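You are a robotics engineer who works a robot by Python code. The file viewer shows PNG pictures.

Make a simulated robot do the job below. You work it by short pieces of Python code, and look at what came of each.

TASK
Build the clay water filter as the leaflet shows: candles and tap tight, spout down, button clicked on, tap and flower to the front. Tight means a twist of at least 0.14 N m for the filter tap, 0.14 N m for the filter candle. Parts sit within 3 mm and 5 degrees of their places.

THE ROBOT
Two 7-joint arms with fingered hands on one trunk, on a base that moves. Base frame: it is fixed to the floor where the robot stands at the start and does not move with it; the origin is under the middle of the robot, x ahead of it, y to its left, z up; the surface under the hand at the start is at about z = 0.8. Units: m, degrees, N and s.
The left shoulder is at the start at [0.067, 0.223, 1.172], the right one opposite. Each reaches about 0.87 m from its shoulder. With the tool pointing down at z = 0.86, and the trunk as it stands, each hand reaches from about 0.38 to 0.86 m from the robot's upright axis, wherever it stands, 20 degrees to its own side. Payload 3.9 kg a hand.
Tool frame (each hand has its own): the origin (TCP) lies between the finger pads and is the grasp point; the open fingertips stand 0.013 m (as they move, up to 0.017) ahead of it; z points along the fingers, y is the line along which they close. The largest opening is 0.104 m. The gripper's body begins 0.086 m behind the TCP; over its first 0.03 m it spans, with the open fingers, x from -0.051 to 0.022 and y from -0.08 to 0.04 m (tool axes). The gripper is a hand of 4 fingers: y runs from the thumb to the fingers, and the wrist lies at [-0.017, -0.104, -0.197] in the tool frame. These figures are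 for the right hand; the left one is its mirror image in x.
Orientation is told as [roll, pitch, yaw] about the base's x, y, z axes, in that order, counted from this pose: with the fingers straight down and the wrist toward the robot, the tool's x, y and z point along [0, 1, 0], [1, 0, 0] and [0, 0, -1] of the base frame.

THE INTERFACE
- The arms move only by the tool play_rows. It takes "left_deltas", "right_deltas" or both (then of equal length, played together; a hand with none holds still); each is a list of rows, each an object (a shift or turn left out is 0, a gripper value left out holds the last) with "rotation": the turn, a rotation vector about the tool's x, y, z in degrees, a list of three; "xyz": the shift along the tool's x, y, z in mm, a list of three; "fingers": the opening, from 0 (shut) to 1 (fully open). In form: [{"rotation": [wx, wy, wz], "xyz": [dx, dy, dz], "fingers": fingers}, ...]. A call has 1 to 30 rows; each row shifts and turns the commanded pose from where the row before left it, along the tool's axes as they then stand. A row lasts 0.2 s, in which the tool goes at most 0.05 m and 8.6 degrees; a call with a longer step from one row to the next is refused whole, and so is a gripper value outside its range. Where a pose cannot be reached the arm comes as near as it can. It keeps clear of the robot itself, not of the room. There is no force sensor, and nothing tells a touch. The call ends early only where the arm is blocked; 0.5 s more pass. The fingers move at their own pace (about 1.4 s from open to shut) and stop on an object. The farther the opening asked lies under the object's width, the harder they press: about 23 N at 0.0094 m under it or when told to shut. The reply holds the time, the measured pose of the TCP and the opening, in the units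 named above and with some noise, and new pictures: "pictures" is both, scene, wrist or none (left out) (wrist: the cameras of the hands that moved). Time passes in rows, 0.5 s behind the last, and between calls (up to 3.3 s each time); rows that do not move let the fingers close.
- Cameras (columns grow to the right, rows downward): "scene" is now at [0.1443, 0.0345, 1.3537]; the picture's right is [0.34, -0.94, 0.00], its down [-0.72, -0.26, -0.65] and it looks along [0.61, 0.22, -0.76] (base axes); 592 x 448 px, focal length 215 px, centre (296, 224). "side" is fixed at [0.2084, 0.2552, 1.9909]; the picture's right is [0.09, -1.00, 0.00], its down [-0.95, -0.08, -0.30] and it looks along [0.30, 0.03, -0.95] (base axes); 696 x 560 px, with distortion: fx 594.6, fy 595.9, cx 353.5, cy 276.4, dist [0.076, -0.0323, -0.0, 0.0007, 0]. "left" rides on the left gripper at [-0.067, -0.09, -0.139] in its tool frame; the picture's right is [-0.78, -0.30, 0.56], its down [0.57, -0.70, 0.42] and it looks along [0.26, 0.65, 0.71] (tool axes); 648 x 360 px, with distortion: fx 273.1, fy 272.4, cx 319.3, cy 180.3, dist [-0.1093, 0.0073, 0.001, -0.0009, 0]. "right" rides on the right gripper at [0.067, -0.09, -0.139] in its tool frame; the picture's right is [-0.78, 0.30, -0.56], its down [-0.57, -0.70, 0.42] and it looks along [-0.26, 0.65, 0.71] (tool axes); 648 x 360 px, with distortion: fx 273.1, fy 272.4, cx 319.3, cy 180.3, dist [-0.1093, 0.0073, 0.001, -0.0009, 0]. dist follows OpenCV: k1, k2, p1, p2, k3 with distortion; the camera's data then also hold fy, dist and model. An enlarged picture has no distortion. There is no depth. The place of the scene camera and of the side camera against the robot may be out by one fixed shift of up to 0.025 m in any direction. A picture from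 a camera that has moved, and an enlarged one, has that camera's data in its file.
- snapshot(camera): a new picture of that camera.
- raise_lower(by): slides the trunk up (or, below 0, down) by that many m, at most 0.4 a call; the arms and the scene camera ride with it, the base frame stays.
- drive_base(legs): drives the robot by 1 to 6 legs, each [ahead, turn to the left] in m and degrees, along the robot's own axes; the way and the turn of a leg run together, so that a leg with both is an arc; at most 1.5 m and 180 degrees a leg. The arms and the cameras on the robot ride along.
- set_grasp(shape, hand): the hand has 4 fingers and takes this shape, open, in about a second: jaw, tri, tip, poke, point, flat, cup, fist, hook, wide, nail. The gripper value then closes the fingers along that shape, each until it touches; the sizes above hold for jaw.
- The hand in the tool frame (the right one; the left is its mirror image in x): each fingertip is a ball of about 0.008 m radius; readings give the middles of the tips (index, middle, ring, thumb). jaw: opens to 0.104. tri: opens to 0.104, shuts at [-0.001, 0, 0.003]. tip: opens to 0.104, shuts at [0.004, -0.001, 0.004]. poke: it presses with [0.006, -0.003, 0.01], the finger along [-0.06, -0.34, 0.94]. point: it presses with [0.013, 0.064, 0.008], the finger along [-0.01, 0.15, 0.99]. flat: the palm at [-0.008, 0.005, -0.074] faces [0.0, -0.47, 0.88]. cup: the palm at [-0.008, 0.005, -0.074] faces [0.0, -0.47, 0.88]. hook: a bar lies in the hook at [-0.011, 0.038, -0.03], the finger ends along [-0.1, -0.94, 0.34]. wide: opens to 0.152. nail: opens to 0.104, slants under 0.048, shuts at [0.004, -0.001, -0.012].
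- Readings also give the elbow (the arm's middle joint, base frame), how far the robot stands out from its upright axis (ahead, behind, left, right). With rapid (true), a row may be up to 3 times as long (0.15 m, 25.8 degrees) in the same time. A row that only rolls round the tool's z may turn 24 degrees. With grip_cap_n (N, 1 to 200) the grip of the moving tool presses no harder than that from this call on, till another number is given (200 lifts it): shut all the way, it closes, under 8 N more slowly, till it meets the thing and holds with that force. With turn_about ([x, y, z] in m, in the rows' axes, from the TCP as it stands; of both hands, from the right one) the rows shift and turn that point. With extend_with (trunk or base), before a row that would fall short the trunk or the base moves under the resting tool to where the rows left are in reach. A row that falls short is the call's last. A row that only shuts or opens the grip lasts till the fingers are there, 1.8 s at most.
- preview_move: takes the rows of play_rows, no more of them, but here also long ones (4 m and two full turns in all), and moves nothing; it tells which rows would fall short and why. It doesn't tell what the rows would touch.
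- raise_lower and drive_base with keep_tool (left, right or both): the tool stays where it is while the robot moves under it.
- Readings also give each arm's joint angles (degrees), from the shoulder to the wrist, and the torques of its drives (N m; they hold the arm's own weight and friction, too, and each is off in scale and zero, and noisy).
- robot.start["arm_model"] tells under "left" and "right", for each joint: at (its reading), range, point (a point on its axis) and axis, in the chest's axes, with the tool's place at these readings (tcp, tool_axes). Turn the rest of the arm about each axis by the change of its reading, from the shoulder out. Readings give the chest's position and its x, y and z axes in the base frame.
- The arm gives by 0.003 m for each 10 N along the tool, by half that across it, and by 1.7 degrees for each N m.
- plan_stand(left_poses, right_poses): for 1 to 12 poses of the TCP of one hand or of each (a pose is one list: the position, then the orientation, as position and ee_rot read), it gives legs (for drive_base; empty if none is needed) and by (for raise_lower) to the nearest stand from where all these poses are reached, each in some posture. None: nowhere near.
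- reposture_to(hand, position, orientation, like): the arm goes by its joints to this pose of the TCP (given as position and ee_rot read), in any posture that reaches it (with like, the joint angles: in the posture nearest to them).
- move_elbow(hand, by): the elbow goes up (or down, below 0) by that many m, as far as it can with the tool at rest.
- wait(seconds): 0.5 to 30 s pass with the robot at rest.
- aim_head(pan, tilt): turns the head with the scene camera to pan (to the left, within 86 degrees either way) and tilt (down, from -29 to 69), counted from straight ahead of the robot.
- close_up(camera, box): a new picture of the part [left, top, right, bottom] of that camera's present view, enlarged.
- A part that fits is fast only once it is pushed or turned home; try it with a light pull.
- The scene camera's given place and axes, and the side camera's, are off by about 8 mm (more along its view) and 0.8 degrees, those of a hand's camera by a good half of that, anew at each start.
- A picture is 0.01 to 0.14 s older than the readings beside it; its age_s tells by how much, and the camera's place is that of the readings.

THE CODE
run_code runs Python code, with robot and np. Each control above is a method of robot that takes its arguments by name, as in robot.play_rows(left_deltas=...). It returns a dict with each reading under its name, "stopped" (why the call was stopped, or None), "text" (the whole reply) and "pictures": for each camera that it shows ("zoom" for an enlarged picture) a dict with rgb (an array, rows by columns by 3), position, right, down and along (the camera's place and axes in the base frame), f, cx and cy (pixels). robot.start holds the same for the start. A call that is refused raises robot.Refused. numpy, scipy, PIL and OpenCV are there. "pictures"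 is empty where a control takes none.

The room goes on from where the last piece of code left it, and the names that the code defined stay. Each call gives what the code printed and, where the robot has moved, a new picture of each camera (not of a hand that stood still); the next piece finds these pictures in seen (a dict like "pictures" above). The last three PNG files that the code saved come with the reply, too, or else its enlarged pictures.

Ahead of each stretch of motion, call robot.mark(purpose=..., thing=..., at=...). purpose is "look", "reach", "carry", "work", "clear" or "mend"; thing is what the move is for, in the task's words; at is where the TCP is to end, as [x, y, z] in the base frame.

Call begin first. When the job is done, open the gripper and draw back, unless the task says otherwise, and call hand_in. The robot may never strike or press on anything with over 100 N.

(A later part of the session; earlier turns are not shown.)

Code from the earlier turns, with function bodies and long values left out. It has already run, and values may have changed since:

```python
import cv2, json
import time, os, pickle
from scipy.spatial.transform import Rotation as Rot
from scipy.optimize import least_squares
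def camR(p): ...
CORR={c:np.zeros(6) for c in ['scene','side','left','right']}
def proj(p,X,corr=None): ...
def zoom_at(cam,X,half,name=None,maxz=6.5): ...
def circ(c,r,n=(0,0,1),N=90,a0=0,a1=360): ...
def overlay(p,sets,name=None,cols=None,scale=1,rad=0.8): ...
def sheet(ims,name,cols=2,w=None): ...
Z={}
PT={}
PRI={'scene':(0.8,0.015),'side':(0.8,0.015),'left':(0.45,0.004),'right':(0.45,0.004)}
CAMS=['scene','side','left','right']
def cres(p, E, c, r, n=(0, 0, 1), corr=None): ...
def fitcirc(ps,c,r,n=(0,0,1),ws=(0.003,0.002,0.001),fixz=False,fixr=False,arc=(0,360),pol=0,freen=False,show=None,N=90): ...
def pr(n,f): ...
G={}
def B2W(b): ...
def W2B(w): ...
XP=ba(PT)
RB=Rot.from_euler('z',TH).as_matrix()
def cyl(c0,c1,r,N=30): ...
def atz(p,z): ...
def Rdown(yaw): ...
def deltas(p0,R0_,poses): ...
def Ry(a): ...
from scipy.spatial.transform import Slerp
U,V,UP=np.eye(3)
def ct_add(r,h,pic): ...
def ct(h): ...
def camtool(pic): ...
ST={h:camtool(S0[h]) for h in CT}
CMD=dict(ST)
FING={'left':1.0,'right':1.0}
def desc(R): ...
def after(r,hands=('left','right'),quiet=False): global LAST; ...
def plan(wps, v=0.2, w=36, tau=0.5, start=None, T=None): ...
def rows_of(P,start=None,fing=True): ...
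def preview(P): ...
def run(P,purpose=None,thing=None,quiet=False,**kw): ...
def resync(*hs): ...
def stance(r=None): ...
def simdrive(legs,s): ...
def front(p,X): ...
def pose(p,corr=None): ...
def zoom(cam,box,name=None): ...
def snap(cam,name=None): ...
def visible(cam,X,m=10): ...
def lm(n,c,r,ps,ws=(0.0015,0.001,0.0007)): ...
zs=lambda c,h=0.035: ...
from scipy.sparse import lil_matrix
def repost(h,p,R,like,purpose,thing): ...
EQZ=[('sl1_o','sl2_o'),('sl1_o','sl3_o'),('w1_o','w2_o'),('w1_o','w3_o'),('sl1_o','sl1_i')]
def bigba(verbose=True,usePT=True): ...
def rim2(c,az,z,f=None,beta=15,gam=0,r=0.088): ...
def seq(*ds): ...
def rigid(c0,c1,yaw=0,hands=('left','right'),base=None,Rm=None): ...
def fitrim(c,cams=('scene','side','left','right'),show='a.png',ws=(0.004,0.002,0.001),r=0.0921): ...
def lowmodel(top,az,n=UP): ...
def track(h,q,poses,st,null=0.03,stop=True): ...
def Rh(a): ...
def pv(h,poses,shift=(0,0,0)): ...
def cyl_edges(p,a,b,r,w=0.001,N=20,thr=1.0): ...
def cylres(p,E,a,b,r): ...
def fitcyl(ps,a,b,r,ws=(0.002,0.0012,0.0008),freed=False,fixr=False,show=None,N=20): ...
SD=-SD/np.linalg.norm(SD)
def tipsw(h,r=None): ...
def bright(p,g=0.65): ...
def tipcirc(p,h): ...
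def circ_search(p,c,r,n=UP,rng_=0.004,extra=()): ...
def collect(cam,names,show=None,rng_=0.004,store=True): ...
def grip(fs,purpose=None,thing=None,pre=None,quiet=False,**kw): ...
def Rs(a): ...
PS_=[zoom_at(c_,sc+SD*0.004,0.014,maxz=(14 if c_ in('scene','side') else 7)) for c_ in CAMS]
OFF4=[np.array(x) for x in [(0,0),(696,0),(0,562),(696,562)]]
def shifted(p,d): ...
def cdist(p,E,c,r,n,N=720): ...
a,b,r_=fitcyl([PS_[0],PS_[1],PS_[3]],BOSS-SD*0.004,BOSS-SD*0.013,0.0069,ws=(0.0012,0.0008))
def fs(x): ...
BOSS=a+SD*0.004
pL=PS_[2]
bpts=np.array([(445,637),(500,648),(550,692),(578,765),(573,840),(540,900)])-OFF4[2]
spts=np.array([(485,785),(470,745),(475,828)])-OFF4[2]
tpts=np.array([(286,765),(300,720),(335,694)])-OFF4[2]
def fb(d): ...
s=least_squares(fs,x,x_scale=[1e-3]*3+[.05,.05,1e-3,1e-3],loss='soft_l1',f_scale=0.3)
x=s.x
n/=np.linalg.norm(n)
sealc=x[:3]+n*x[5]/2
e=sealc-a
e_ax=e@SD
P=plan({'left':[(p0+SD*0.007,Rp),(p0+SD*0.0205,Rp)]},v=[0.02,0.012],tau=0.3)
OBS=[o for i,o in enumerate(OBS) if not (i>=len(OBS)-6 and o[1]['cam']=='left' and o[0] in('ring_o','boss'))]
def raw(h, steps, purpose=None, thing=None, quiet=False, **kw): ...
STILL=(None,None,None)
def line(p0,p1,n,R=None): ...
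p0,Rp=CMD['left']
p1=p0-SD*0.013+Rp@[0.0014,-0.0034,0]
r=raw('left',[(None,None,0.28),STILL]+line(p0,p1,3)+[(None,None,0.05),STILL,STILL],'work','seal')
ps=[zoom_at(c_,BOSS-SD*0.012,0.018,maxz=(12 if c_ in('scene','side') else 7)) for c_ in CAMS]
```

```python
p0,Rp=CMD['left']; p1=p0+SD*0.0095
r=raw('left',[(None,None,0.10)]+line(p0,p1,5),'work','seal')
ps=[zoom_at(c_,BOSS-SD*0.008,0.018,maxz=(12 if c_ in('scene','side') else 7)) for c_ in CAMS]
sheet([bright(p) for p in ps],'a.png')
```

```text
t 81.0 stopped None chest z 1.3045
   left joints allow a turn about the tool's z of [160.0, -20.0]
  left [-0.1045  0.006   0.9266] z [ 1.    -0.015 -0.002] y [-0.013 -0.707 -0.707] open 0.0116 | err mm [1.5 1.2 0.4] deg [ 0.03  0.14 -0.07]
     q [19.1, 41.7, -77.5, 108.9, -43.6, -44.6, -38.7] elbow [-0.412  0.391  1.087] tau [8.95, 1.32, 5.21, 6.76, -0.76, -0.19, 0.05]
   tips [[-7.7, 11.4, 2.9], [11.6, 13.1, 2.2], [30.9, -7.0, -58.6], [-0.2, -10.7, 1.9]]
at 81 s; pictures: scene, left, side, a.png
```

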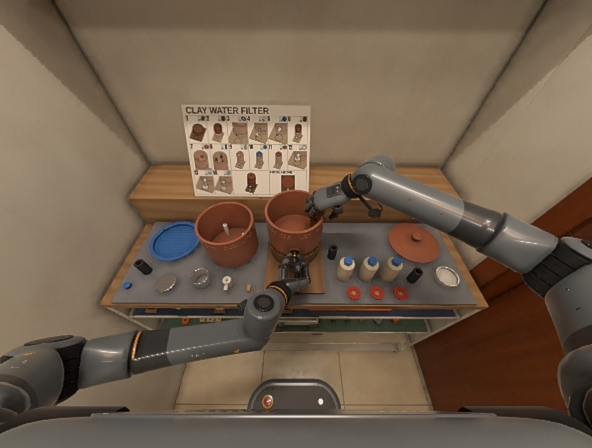

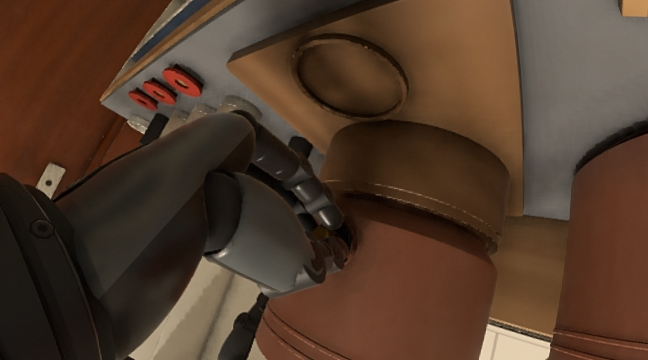

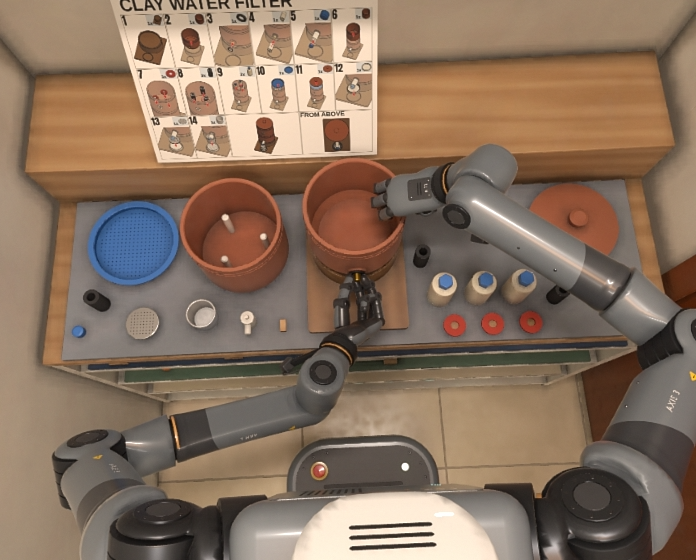

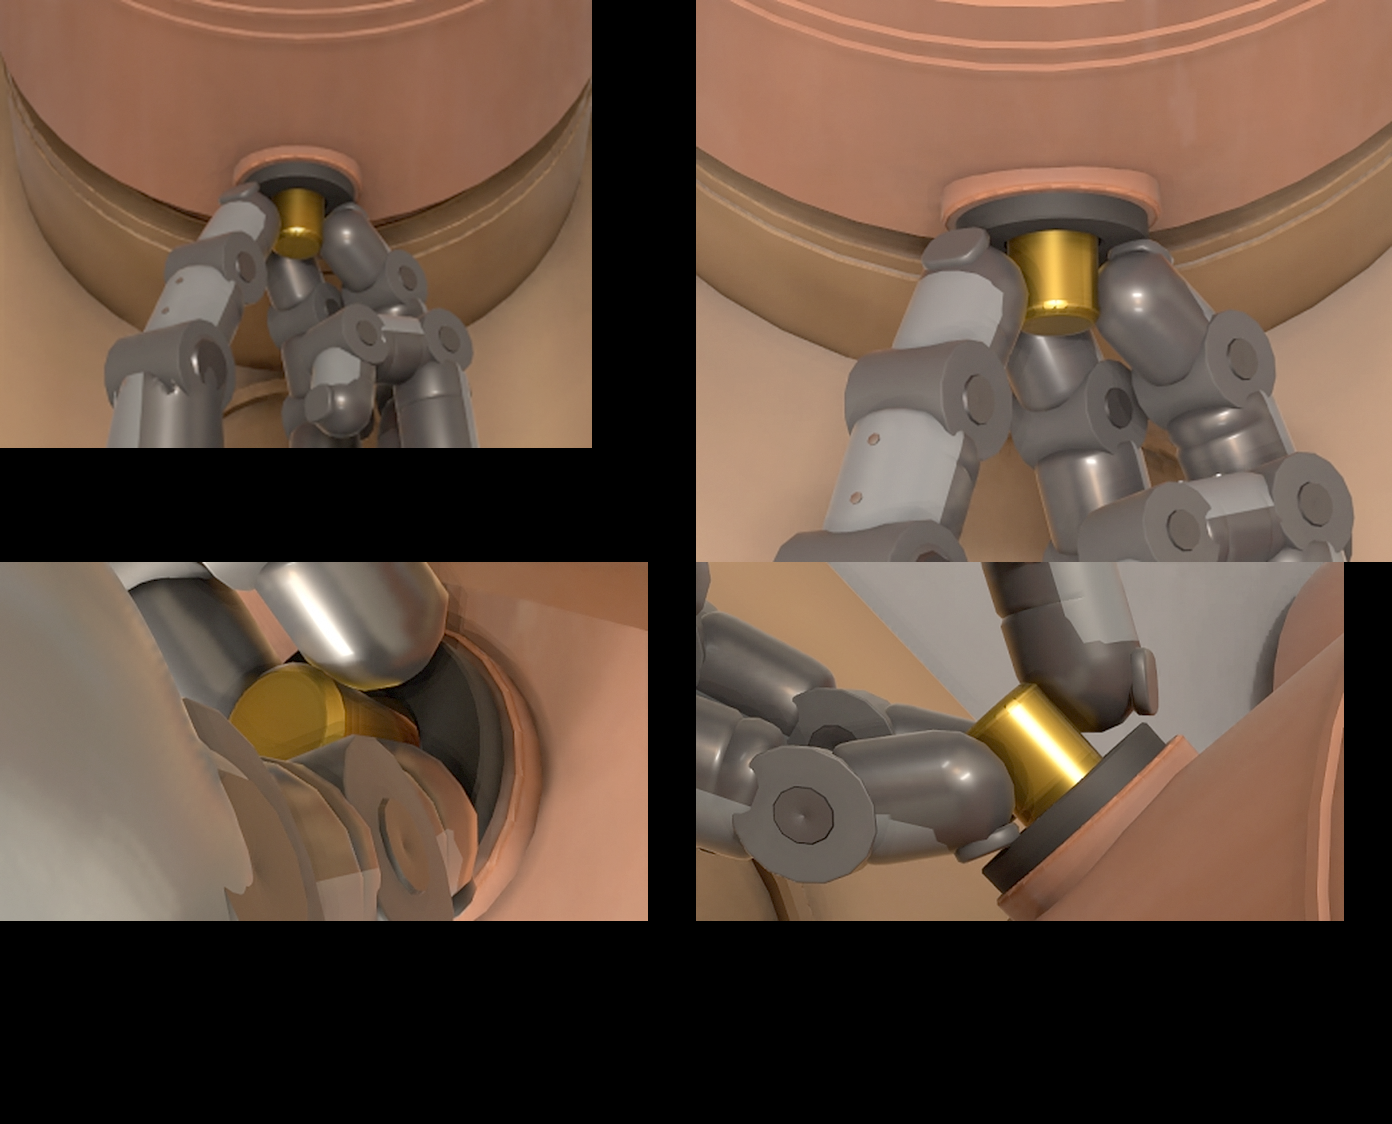

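```python
NUI={}
def pk(p): return (p['cam'],)+tuple(np.round(p['position'],4))+tuple(np.round(p['along'],4))
def pose(p,corr=None):
    cc=corr or CORR; c=cc[p.get('ck',p['cam'])]
    if '_R' not in p: p['_R']=RB.T@camR(p); p['_t']=W2B(p['position'])
    if '_pk' not in p: p['_pk']=pk(p)
    k=p['_pk']
    if k in cc: c=c+cc[k]
    R=p['_R']; return R@cv2.Rodrigues(np.array(c[:3]))[0], p['_t']+R@c[3:6]
def bigba(verbose=True,usePT=True):
    from scipy.optimize._numdiff import approx_derivative, group_columns
    for _,p,_ in OBS: pose(p)
    cks=sorted({p.get('ck',p['cam']) for _,p,_ in OBS}); pks=sorted({p['_pk'] for _,p,_ in OBS if p['cam']!='side'}); gs=sorted({n for n,_,_ in OBS}); pts=[n for n in PT if len(PT[n])>1] if usePT else []
    for k in pks: CORR.setdefault(k,np.zeros(6))
    ak=cks+pks
    x0=np.r_[np.concatenate([CORR[c] for c in ak]),np.concatenate([np.r_[G[n]['c'],G[n]['r']] for n in gs]),np.array([XP[n] for n in pts]).ravel()]
    ic={c:6*i for i,c in enumerate(ak)}; ig={n:6*len(ak)+4*i for i,n in enumerate(gs)}; ip={n:6*len(ak)+4*len(gs)+3*i for i,n in enumerate(pts)}
    O=[(n,p,E[::max(1,len(E)//30)]) for n,p,E in OBS]
    def cs(p): pose(p); return [(ic[p.get('ck',p['cam'])],6)]+([(ic[p['_pk']],6)] if p['_pk'] in ic else [])
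    def f(x,struct=False):
        corr={c:x[i:i+6] for c,i in ic.items()}; r=[]; S=[]
        for n,p,E in O:
            i=ig[n]; r.append(cres(p,E,x[i:i+3],x[i+3],G[n]['n'],corr)/0.25*0.5)
            if struct: S.append([(i,4)]+cs(p))
        for n in pts:
            for p,uv in PT[n]:
                i=ip[n]; r.append((proj(p,x[i:i+3],corr)[0]-uv)/1.5)
                if struct: S.append([(i,3)]+cs(p))
        for a,b in EQZ: r.append([(x[ig[a]+2]-x[ig[b]+2])/0.0001]); S.append([(ig[a]+2,1),(ig[b]+2,1)])
        for c in ak:
            pri=PRI[c.rstrip('0123456789')] if isinstance(c,str) else ((0.03,0.0005) if c[0]=='scene' else (0.15,0.0008))
            r.append(np.r_[corr[c][:3]/np.radians(pri[0]/1.7),corr[c][3:]/(pri[1]/1.7)]); S.append([(ic[c],6)])
        if struct: return r,S
        return np.concatenate(r)
    r,S=f(x0,True); M=lil_matrix((sum(map(len,r)),len(x0))); k=0
    for a,s in zip(r,S):
        for i,m in s: M[k:k+len(a),i:i+m]=1
        k+=len(a)
    x=x0.copy(); grp=group_columns(M)
    for it in range(15):
        r=f(x); J=approx_derivative(f,x,method='2-point',abs_step=1e-7,f0=r,sparsity=(M,grp)).toarray(); w=1/(1+(r/(0.6 if it>2 else 4))**2); w[-6*len(ak)-len(EQZ):]=1
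        H=J.T@(J*w[:,None]); dx=-np.linalg.solve(H+1e-3*np.eye(len(x)),J.T@(w*r)); x+=dx
        if np.abs(dx).max()<2e-5 and it>3: break
    sd=np.sqrt(np.diag(np.linalg.inv(H+1e-3*np.eye(len(x)))))
    for c in ak:
        CORR[c]=x[ic[c]:ic[c]+6]
        if isinstance(c,str) or verbose: print(c if isinstance(c,str) else c[0]+'*',np.degrees(CORR[c][:3]).round(2),(CORR[c][3:]*1000).round(1),'sd',(sd[ic[c]+3:ic[c]+6]*1000).round(1))
    for n in gs:
        i=ig[n]; d=x[i:i+3]-G[n]['c']; G[n]['c']=x[i:i+3].copy(); G[n]['r']=x[i+3]
        if verbose: print(n,G[n]['c'],'r %.4f'%G[n]['r'],'moved',(d*1000).round(1))
    for n in pts: XP[n]=x[ip[n]:ip[n]+3].copy()
    print('median',np.median(np.abs(f(x)))*0.5,'mm; iters',it)
collect('left',['w1_o','w2_o','w3_o'],rng_=0.005)
t0=time.time(); bigba(); print(time.time()-t0)
for n in ['stem','btn','spout','pegA','knob','c1','c2','c3','matFL']: print(n,XP[n])
```

```text
left w1_o shift mm [ 2.7 -0.1  1.7] inliers 88
left w2_o shift mm [ 2.8 -0.1  1.8] inliers 88
left w3_o shift mm [ 3.  -0.1  1.9] inliers 89
left [-0.01  0.03  0.01] [-5.  -0.4  3.5] sd [0.4 0.3 0.6]
right [-0.14  0.17  0.33] [ 0.6  0.2 -1.1] sd [0.4 0.4 0.6]
scene [-0.05  0.3  -0.22] [  1.6   5.3 -15.9] sd [0.6 0.7 0.9]
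scene1 [-0.02  0.3  -0.23] [  0.2   5.4 -15.7] sd [0.5 0.5 0.9]
side [-0.33 -0.09 -0.02] [ 5.6  1.8 11.3] sd [0.9 1.1 1.3]
left* [-0.07 -0.01  0.02] [-0.1  0.1  0.3] sd [0.4 0.4 0.3]
left* [0.08 0.05 0.06] [ 0.1 -0.5 -0.2] sd [0.3 0.3 0.3]
left* [-0.03 -0.   -0.02] [0.1 0.3 0.1] sd [0.3 0.3 0.3]
left* [-0.07  0.02 -0.01] [ 0.1  0.5 -0.2] sd [0.3 0.3 0.3]
left* [0.05 0.06 0.03] [ 0.3 -0.2  0.1] sd [0.4 0.4 0.4]
left* [ 0.05 -0.11 -0.02] [-0.5  0.1 -0.1] sd [0.4 0.4 0.4]
left* [ 0.02 -0.02 -0.02] [-0.1 -0.1  0.1] sd [0.4 0.4 0.4]
left* [-0.01  0.01 -0.04] [-0.1 -0.2  0.1] sd [0.3 0.3 0.3]
right* [ 0.02  0.07 -0.08] [ 0.  -0.1 -0. ] sd [0.4 0.4 0.3]
right* [-0.03 -0.02  0.03] [-0.4  0.2 -0. ] sd [0.4 0.4 0.4]
right* [-0.04 -0.    0.05] [0.1 0.1 0.1] sd [0.3 0.3 0.3]
right* [ 0.04 -0.02  0.04] [ 0.3 -0.1 -0.1] sd [0.3 0.4 0.3]
scene* [-0.  0. -0.] [ 0.  0. -0.] sd [0.3 0.3 0.3]
scene* [ 0.    0.01 -0.  ] [ 0.2 -0.   0. ] sd [0.2 0.3 0.3]
scene* [-0.01 -0.    0.  ] [-0.2  0.1 -0. ] sd [0.2 0.2 0.2]
scene* [ 0.   -0.01 -0.  ] [-0.1 -0.  -0. ] sd [0.2 0.2 0.2]
boss [-0.0917  0.0019  0.9274] r 0.0165 moved [ 1.  -0.6  0.6]
grid_o [-0.1409  0.4263  0.8248] r 0.0317 moved [ 1.5 -0.7  1.9]
low2_o [0.0027 0.0005 1.0196] r 0.0918 moved [ 0.4 -0.7  1.5]
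low_o [ 0.0328 -0.2593  0.9524] r 0.0919 moved [-0.4 -0.4  1.8]
ring_o [-0.1319  0.0006  0.8299] r 0.0406 moved [ 0.3 -0.3  2. ]
seal_o [-0.1584  0.1506  0.8249] r 0.0151 moved [ 0.8 -0.3  1.8]
sl1_i [-0.0355 -0.1332  0.872 ] r 0.0078 moved [-0.2 -0.5  2.1]
sl1_o [-0.0354 -0.1332  0.8721] r 0.0150 moved [-0.2 -0.4  2.1]
sl2_o [-0.1251 -0.3946  0.8722] r 0.0150 moved [-0.6  0.2  2.1]
sl3_o [-0.0961  0.5088  0.8721] r 0.0150 moved [ 1.6 -1.   2.1]
stand_o [0.0032 0.0001 0.887 ] r 0.0887 moved [ 0.2 -0.7  1.9]
tray_o [-0.1184 -0.5156  0.8281] r 0.0359 moved [-0.8  0.2  2. ]
up_o [0.0035 0.2281 0.9643] r 0.0919 moved [ 1.  -0.8  1.7]
w1_o [-0.1756 -0.1892  0.8251] r 0.0219 moved [-0.2  0.1  2.3]
w2_o [-0.1758 -0.2642  0.8251] r 0.0219 moved [-0.3  0.2  2.3]
w3_o [-0.1761 -0.3392  0.825 ] r 0.0219 moved [-0.5  0.2  2.2]
median 0.07698787870179996 mm; iters 14
11.840084075927734
stem [-0.1474  0.2163  0.862 ]
btn [-0.1502  0.5483  0.8255]
spout [-0.177   0.2157  0.8467]
pegA [0.0473 0.2529 0.8949]
knob [ 0.0217 -0.4494  0.8639]
c1 [-0.1121 -0.1644  0.9187]
c2 [-0.112  -0.2395  0.9186]
c3 [-0.1117 -0.3149  0.9168]
matFL [-0.2026  0.5803  0.8122]
at 81 s; pictures: 367_zoom.png, 368_zoom.png, 369_zoom.png
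```

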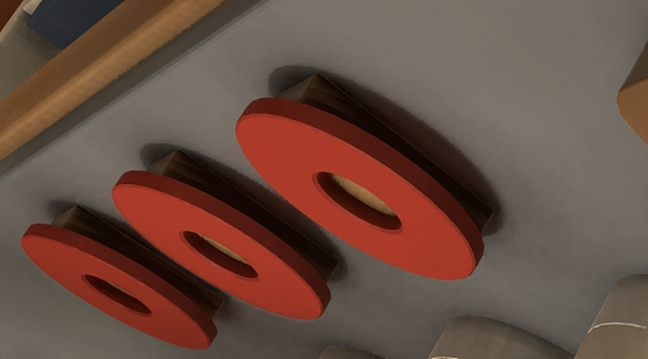

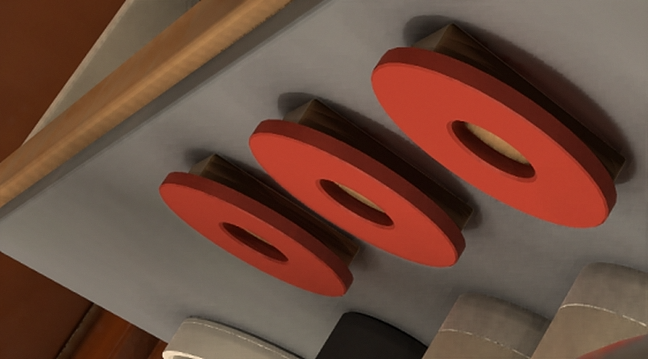

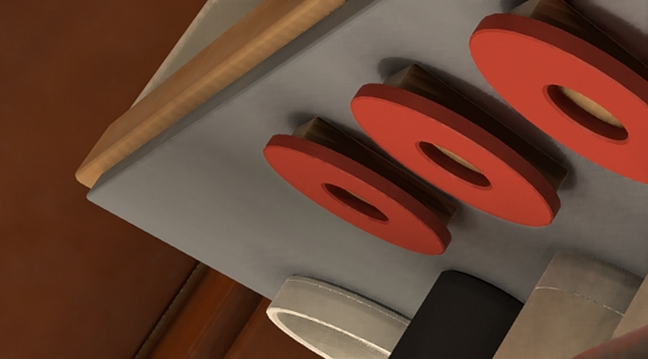

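```python
ZM=0.8122
tc=XP['stem'].copy()
ps=[zoom_at(c_,tc-UP*0.022,0.03,maxz=10) for c_ in ['scene','side','right']]+[Z['left','tap']]
a,b,r_=fitcyl(ps,atz(tc,0.822),atz(tc,0.850),0.013,ws=(0.0015,0.001))
TAP=atz(a,ZM)
f=fitcirc(ps,atz(a,0.8555),0.0128,ws=(0.001,0.0007)); pr('taptop',f)
m=[cyl(TAP,atz(TAP,f['c'][2]),r_,40),cyl(atz(TAP,f['c'][2]),atz(TAP,0.862),0.004,16),cyl(atz(TAP,0.8465)-U*0.012,atz(TAP,0.8465)-U*0.030,0.006,16)]
sheet([overlay(bright(p),m) for p in ps],'a.png')
LOW=G['low2_o']['c'].copy(); f2=fitrim(LOW,cams=('scene','side'),ws=(0.0015,0.001),show=None)
BOSS=G['boss']['c'].copy()
ps=[zoom_at(c_,BOSS-SD*0.008,0.018,maxz=(12 if c_ in('scene','side') else 7)) for c_ in ['scene','side','right']]
a,b,r_=fitcyl(ps,BOSS-SD*0.006,BOSS-SD*0.014,0.007,ws=(0.0012,0.0008),show='b.png')
```

```text
cyl [-0.1487  0.2153  0.822 ] [-0.1487  0.2153  0.85  ] r 0.0129 dir [0. 0. 1.] med [0.2, 0.09, 0.14, 0.12] [30, 39, 39, 39]
taptop c [-0.1481  0.2157  0.8563] r 0.0129 med 0.09 [90, 90, 54, 85] 
rim c [ 0.0053 -0.      1.0191] r 0.0921 med 0.09 [128, 128] [0.0039 0.0015 1.    ]
cyl [-0.0977  0.0022  0.9269] [-0.1057  0.0023  0.9269] r 0.0071 dir [-1.     0.014  0.   ] med [0.18, 0.08, 0.05] [33, 36, 29]
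at 81 s; pictures: a.png, b.png
```

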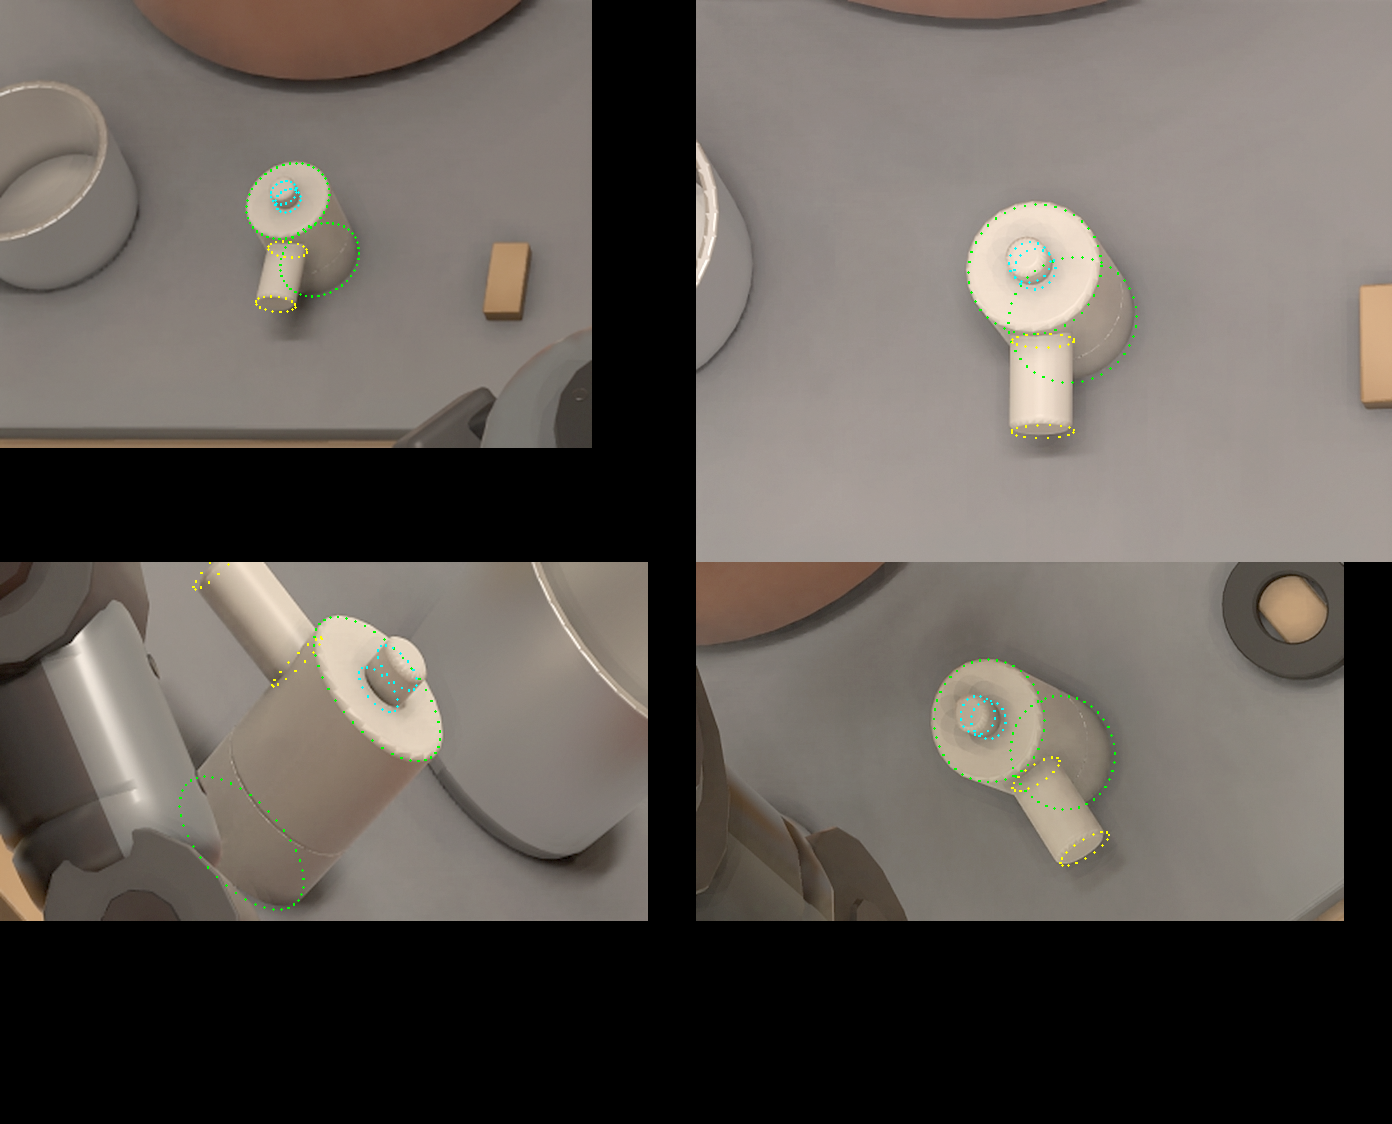

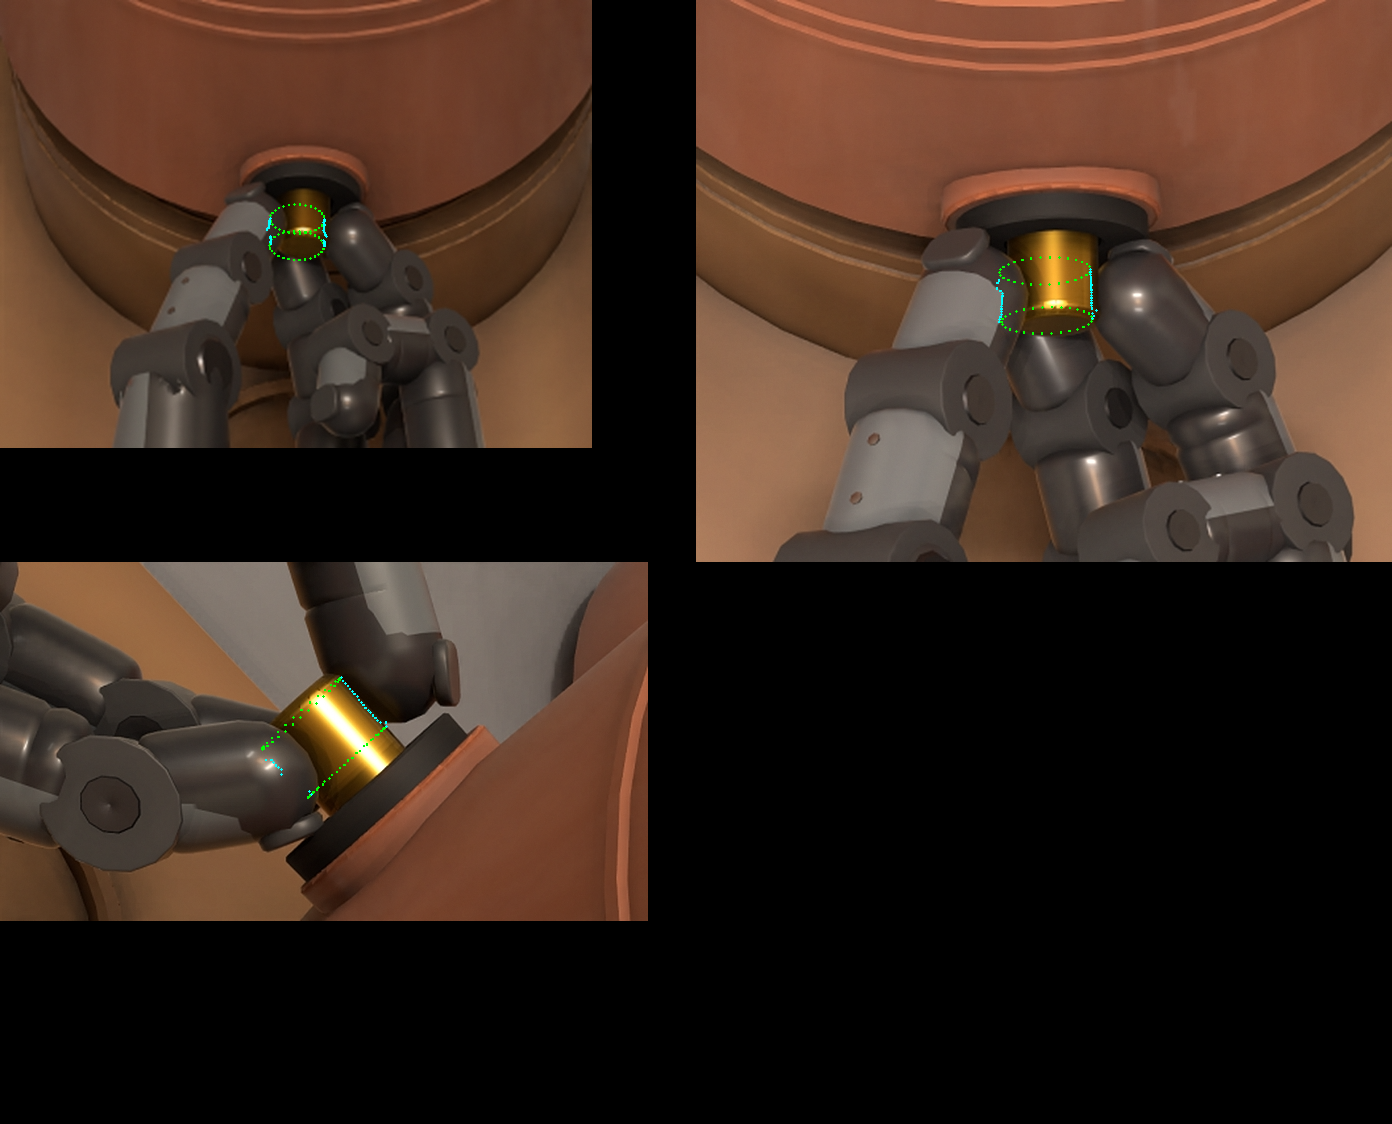

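```python
TAP=np.array([-0.1484,0.2155,ZM])
Rg=Rdown(-75); pg=atz(TAP,0.8395)-Rg@[0.0015,0.0005,0]
p0,Rp=CMD['left']; Rm=Slerp([0,1],Rot.from_matrix([Rp,Rg]))
P=plan({'left':[(p0-SD*0.012,Rp,0.2),(p0-SD*0.05+[0,0.01,0],Rm(0.1).as_matrix(),0.35),(pg+[-0.015,-0.01,0.075],Rm(0.95).as_matrix(),0.43),(pg+[0,0,0.04],Rg),(pg,Rg)]},v=[0.04,0.1,0.18,0.1,0.06])
print(len(P['left']),preview(P))
r=run(P,'reach','tap')
ps=[zoom_at(c_,TAP+UP*0.03,0.04) for c_ in CAMS]
def tapmodel(c,R):
    # c: middle of the mouth; R: columns = spout direction, side, axis from mouth to stem
    s,ax=R[:,0],R[:,2]
    return [cyl(c,c+ax*0.044,0.013,40),np.vstack([cyl(c+ax*0.044,c+ax*0.051,0.004,16),cyl(c+ax*0.0345+s*0.012,c+ax*0.0345+s*0.030,0.006,16)])]
Rtap0=np.stack([-U,-V,UP],1)
sheet([overlay(bright(p),tapmodel(TAP,Rtap0)+[tipcirc(p,'left')]) for p in ps],'a.png')
f2=fitrim(LOW,cams=('scene','side'),ws=(0.003,0.0015,0.001),show=None)
collect('side',['ring_o'],store=False); collect('scene',['ring_o'],store=False); collect('right',['ring_o'],store=False)
```

```text
24 every row is in reach
t 86.2 stopped None chest z 1.3019
   left joints allow a turn about the tool's z of [210.0, -180.0]
  left [-0.1506  0.2158  0.8383] z [-0. -0. -1.] y [ 0.26  -0.966  0.   ] open 0.0440 | err mm [-0.6  0.2 -1.2] deg [-0.03  0.01  0.09]
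     q [21.2, 71.5, -54.8, 113.0, 87.7, -37.2, -46.0] elbow [-0.423  0.486  1.209] tau [9.31, 7.71, 6.66, 3.31, -0.19, 0.48, 0.2]
rim c [0.0053 0.     1.0191] r 0.0921 med 0.10 [127, 128] [0.0039 0.0015 1.    ]
side ring_o shift mm [0.1 0.1 0. ] inliers 90
scene ring_o shift mm [ 0.1 -0.1  0. ] inliers 90
right ring_o shift mm [-0.4  0.   0.1] inliers 82
at 86 s; pictures: scene, left, side, a.png
```

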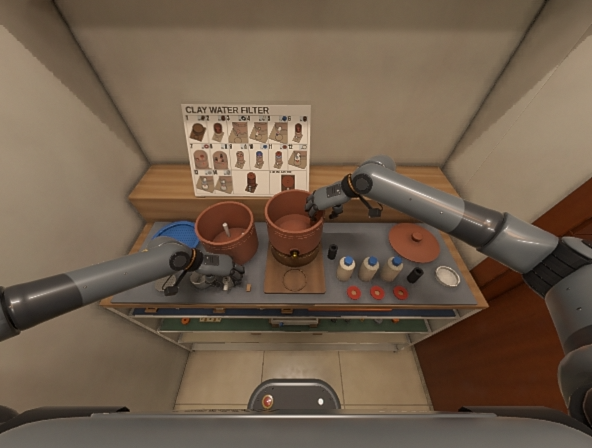

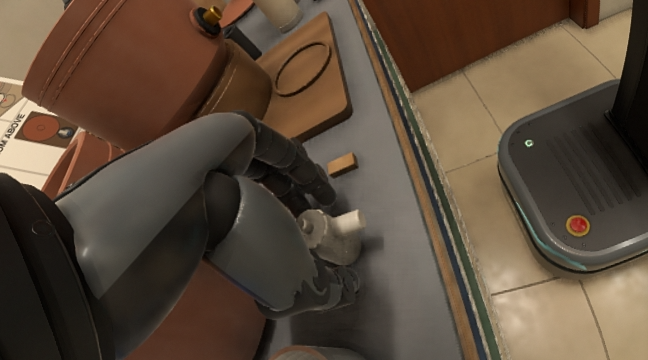

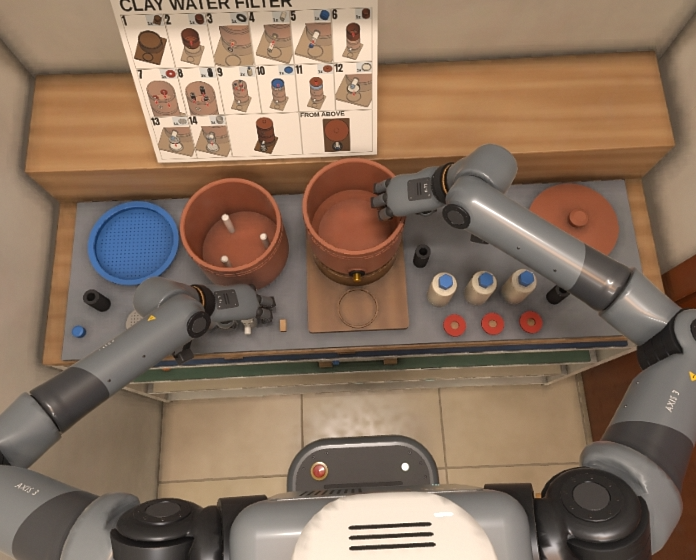

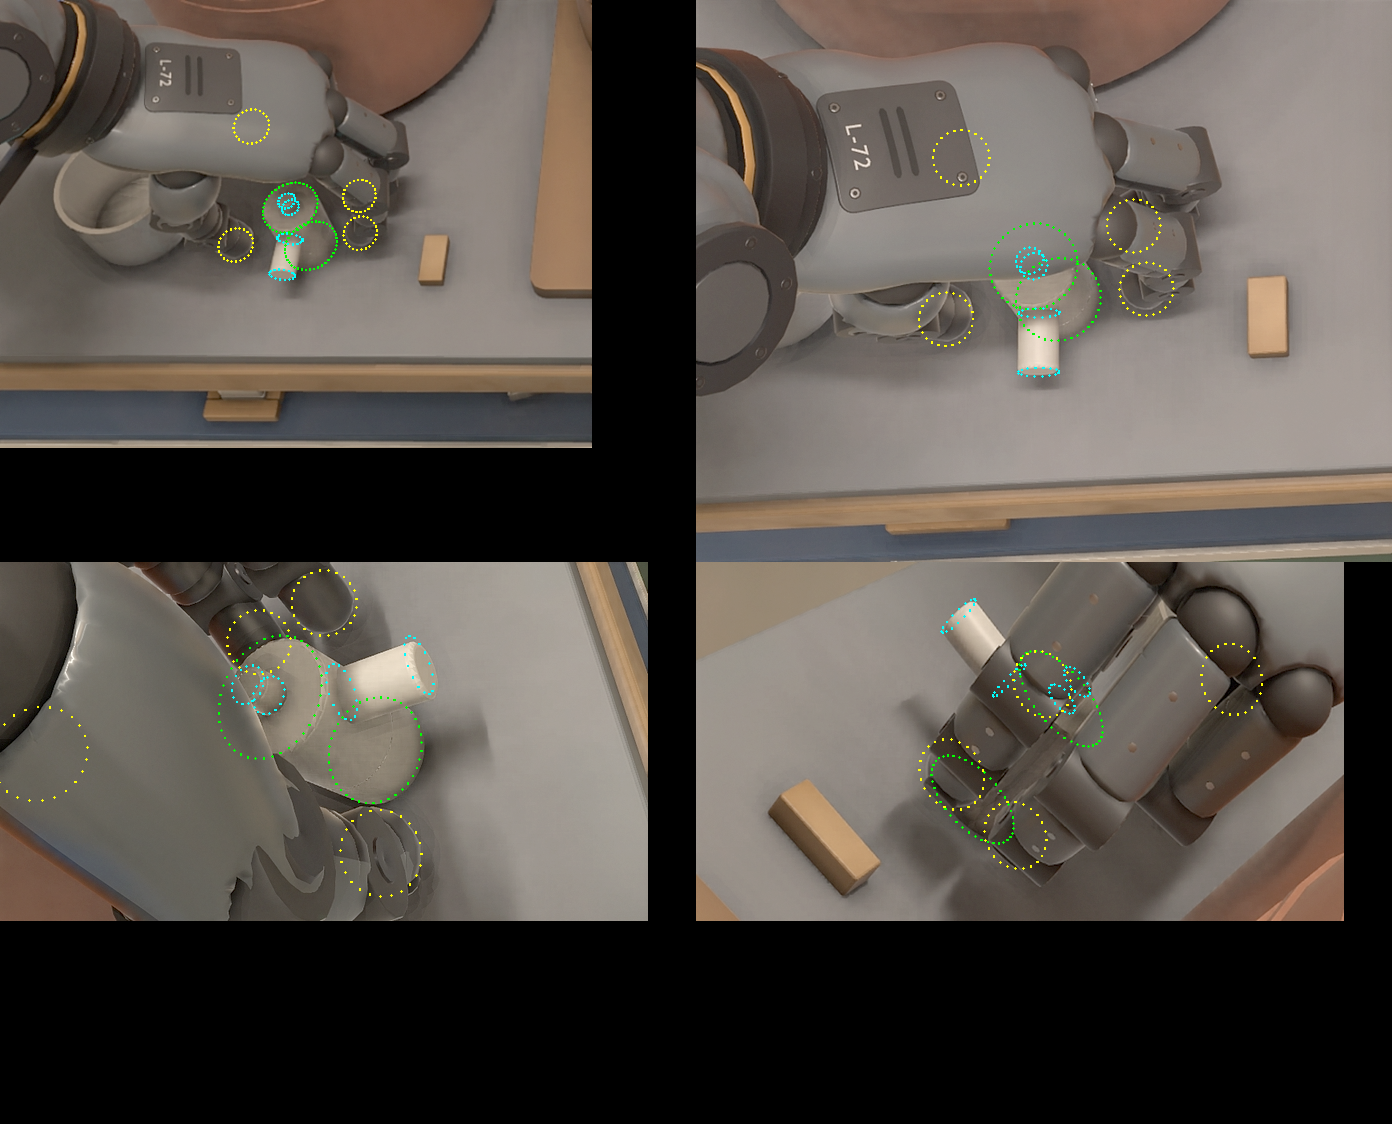

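```python
r=raw('left',[(None,None,0.0)]+[STILL]*4,'reach','tap',grip_cap_n=7)
ps=[zoom_at(c_,TAP+UP*0.03,0.03,maxz=10) for c_ in CAMS]
sheet([overlay(bright(p),tapmodel(TAP,Rtap0)) for p in ps],'a.png')
```

```text
t 88.5 stopped None chest z 1.3019
   left joints allow a turn about the tool's z of [210.0, -180.0]
  left [-0.1503  0.216   0.8385] z [ 0.  0. -1.] y [ 0.26  -0.965 -0.   ] open 0.0165 | err mm [-0.4  0.4 -1. ] deg [ 0.02 -0.03  0.1 ]
     q [21.2, 71.5, -54.8, 113.0, 87.6, -37.2, -46.0] elbow [-0.425  0.485  1.206] tau [9.32, 7.92, 6.51, 3.38, -0.11, 0.36, 0.16]
   tips [[-8.0, 14.3, 4.1], [10.8, 15.0, 3.9], [30.3, -7.2, -61.6], [0.7, -19.3, 2.9]]
at 88 s; pictures: scene, left, side, a.png
```

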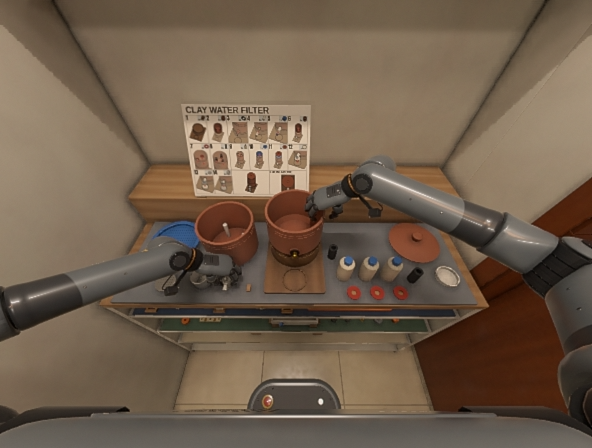

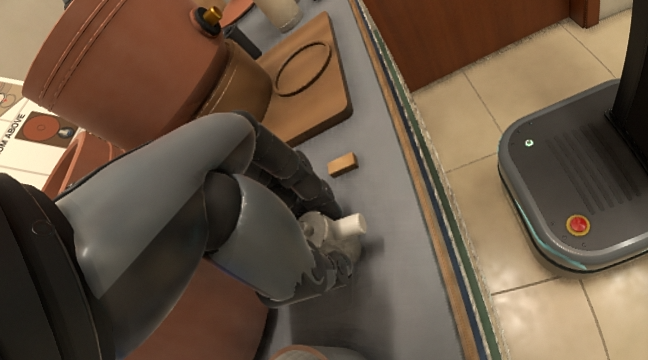

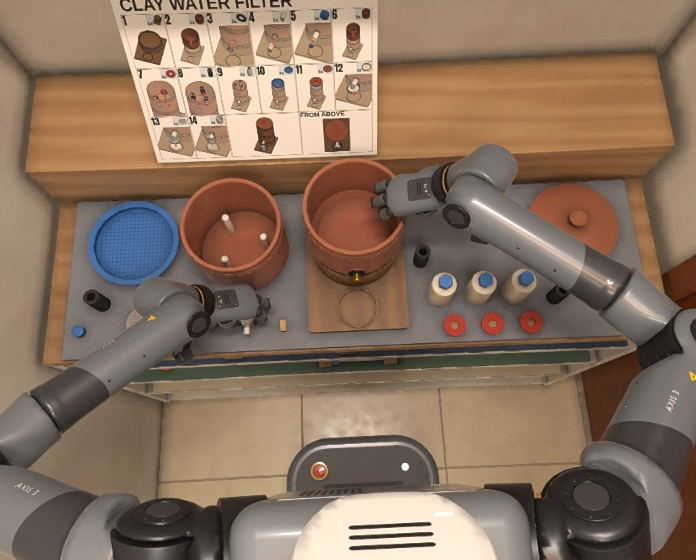

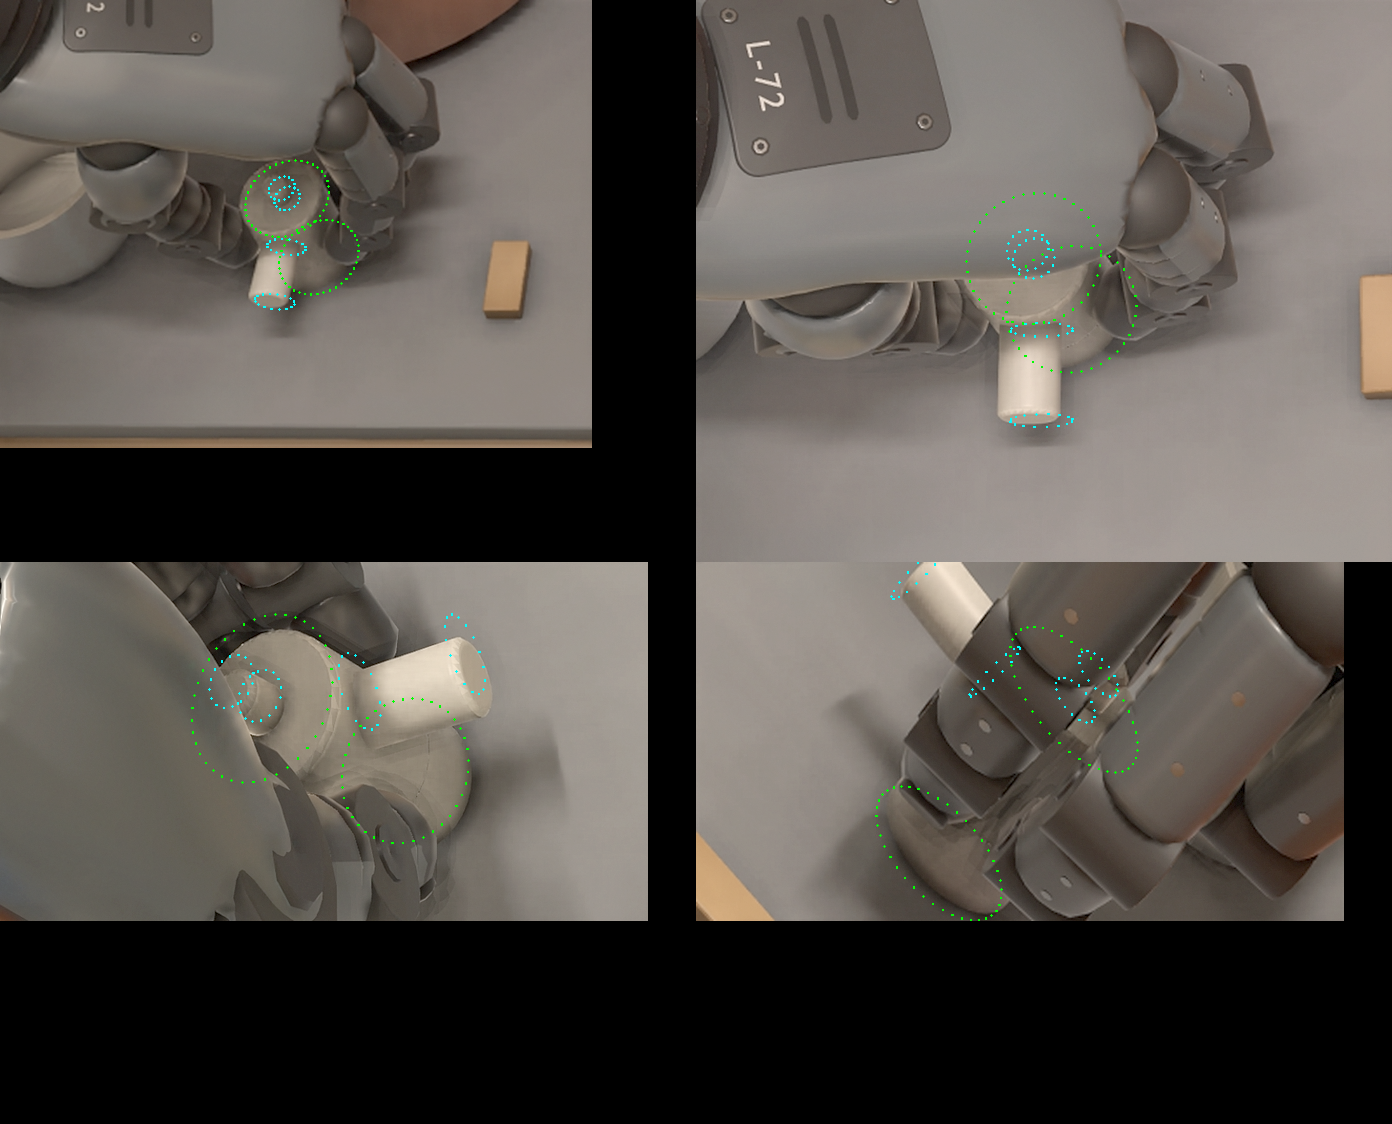

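```python
B0=BOSS+[0.002,-0.0006,0]
ps=[zoom_at(c_,B0-SD*0.008,0.016,maxz=(12 if c_ in('scene','side') else 7)) for c_ in CAMS]
a,b,r_=fitcyl(ps,B0-SD*0.007,B0-SD*0.0145,0.007,ws=(0.0015,0.0008))
fb_=fitcirc(ps[:2]+ps[3:],a+SD*0.007,0.0165,n=SD,ws=(0.0012,0.0007),fixr=True); pr('boss',fb_)
BOSS=a+SD*((fb_['c']-a)@SD); SD=np.r_[(f2['c']-a)[:2],0]; SD/=np.linalg.norm(SD); print(BOSS,SD)
sheet([overlay(bright(p),[np.vstack([circ(BOSS-SD*0.0038,0.007,SD,30),circ(BOSS-SD*0.0165,0.006,SD,30)]),circ(BOSS,0.0165,SD,60),circ(BOSS-SD*0.0038,0.015,SD,60)]) for p in ps],'b.png')
p0,Rg=CMD['left']; tapT=(TAP+[0.0003,0.001,0]-ST['left'][0])@ST['left'][1]; print('mouth in tool',tapT)
Rp=Rs(-12); pp=BOSS-SD*(0.0165+0.008)-Rp@tapT
Rm=Slerp([0,1],Rot.from_matrix([Rg,Rp]))
P=plan({'left':[(p0+[-0.002,0,0.02],Rg),(p0+[-0.02,-0.03,0.08],Rm(0.25).as_matrix()),(pp+[-0.022,0.012,0.003],Rm(0.96).as_matrix()),(pp,Rp)]},v=[0.05,0.12,0.15,0.05])
print(len(P['left']),preview(P))
print(pv('left',[q for q in P['left'][1::3]]+[(pp,Rp)]+[(pp+SD*0.012,Rs(a)) for a in range(0,200,15)]))
```

```text
cyl [-0.0967  0.0008  0.9264] [-0.1042  0.001   0.9264] r 0.0070 dir [-1.     0.014  0.   ] med [0.07, 0.07, 0.08, None] [40, 40, 39, 0]
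boss c [-0.0896  0.0008  0.9272] r 0.0165 med 0.09 [61, 72, 65] [ 0.9999 -0.0141 -0.    ]
[-0.0896  0.0007  0.9264] [ 1.     -0.0079  0.    ]
mouth in tool [0.0023 0.0001 0.0263]
20 every row is in reach
every row is in reach
at 88 s; pictures: scene, side, b.png
```

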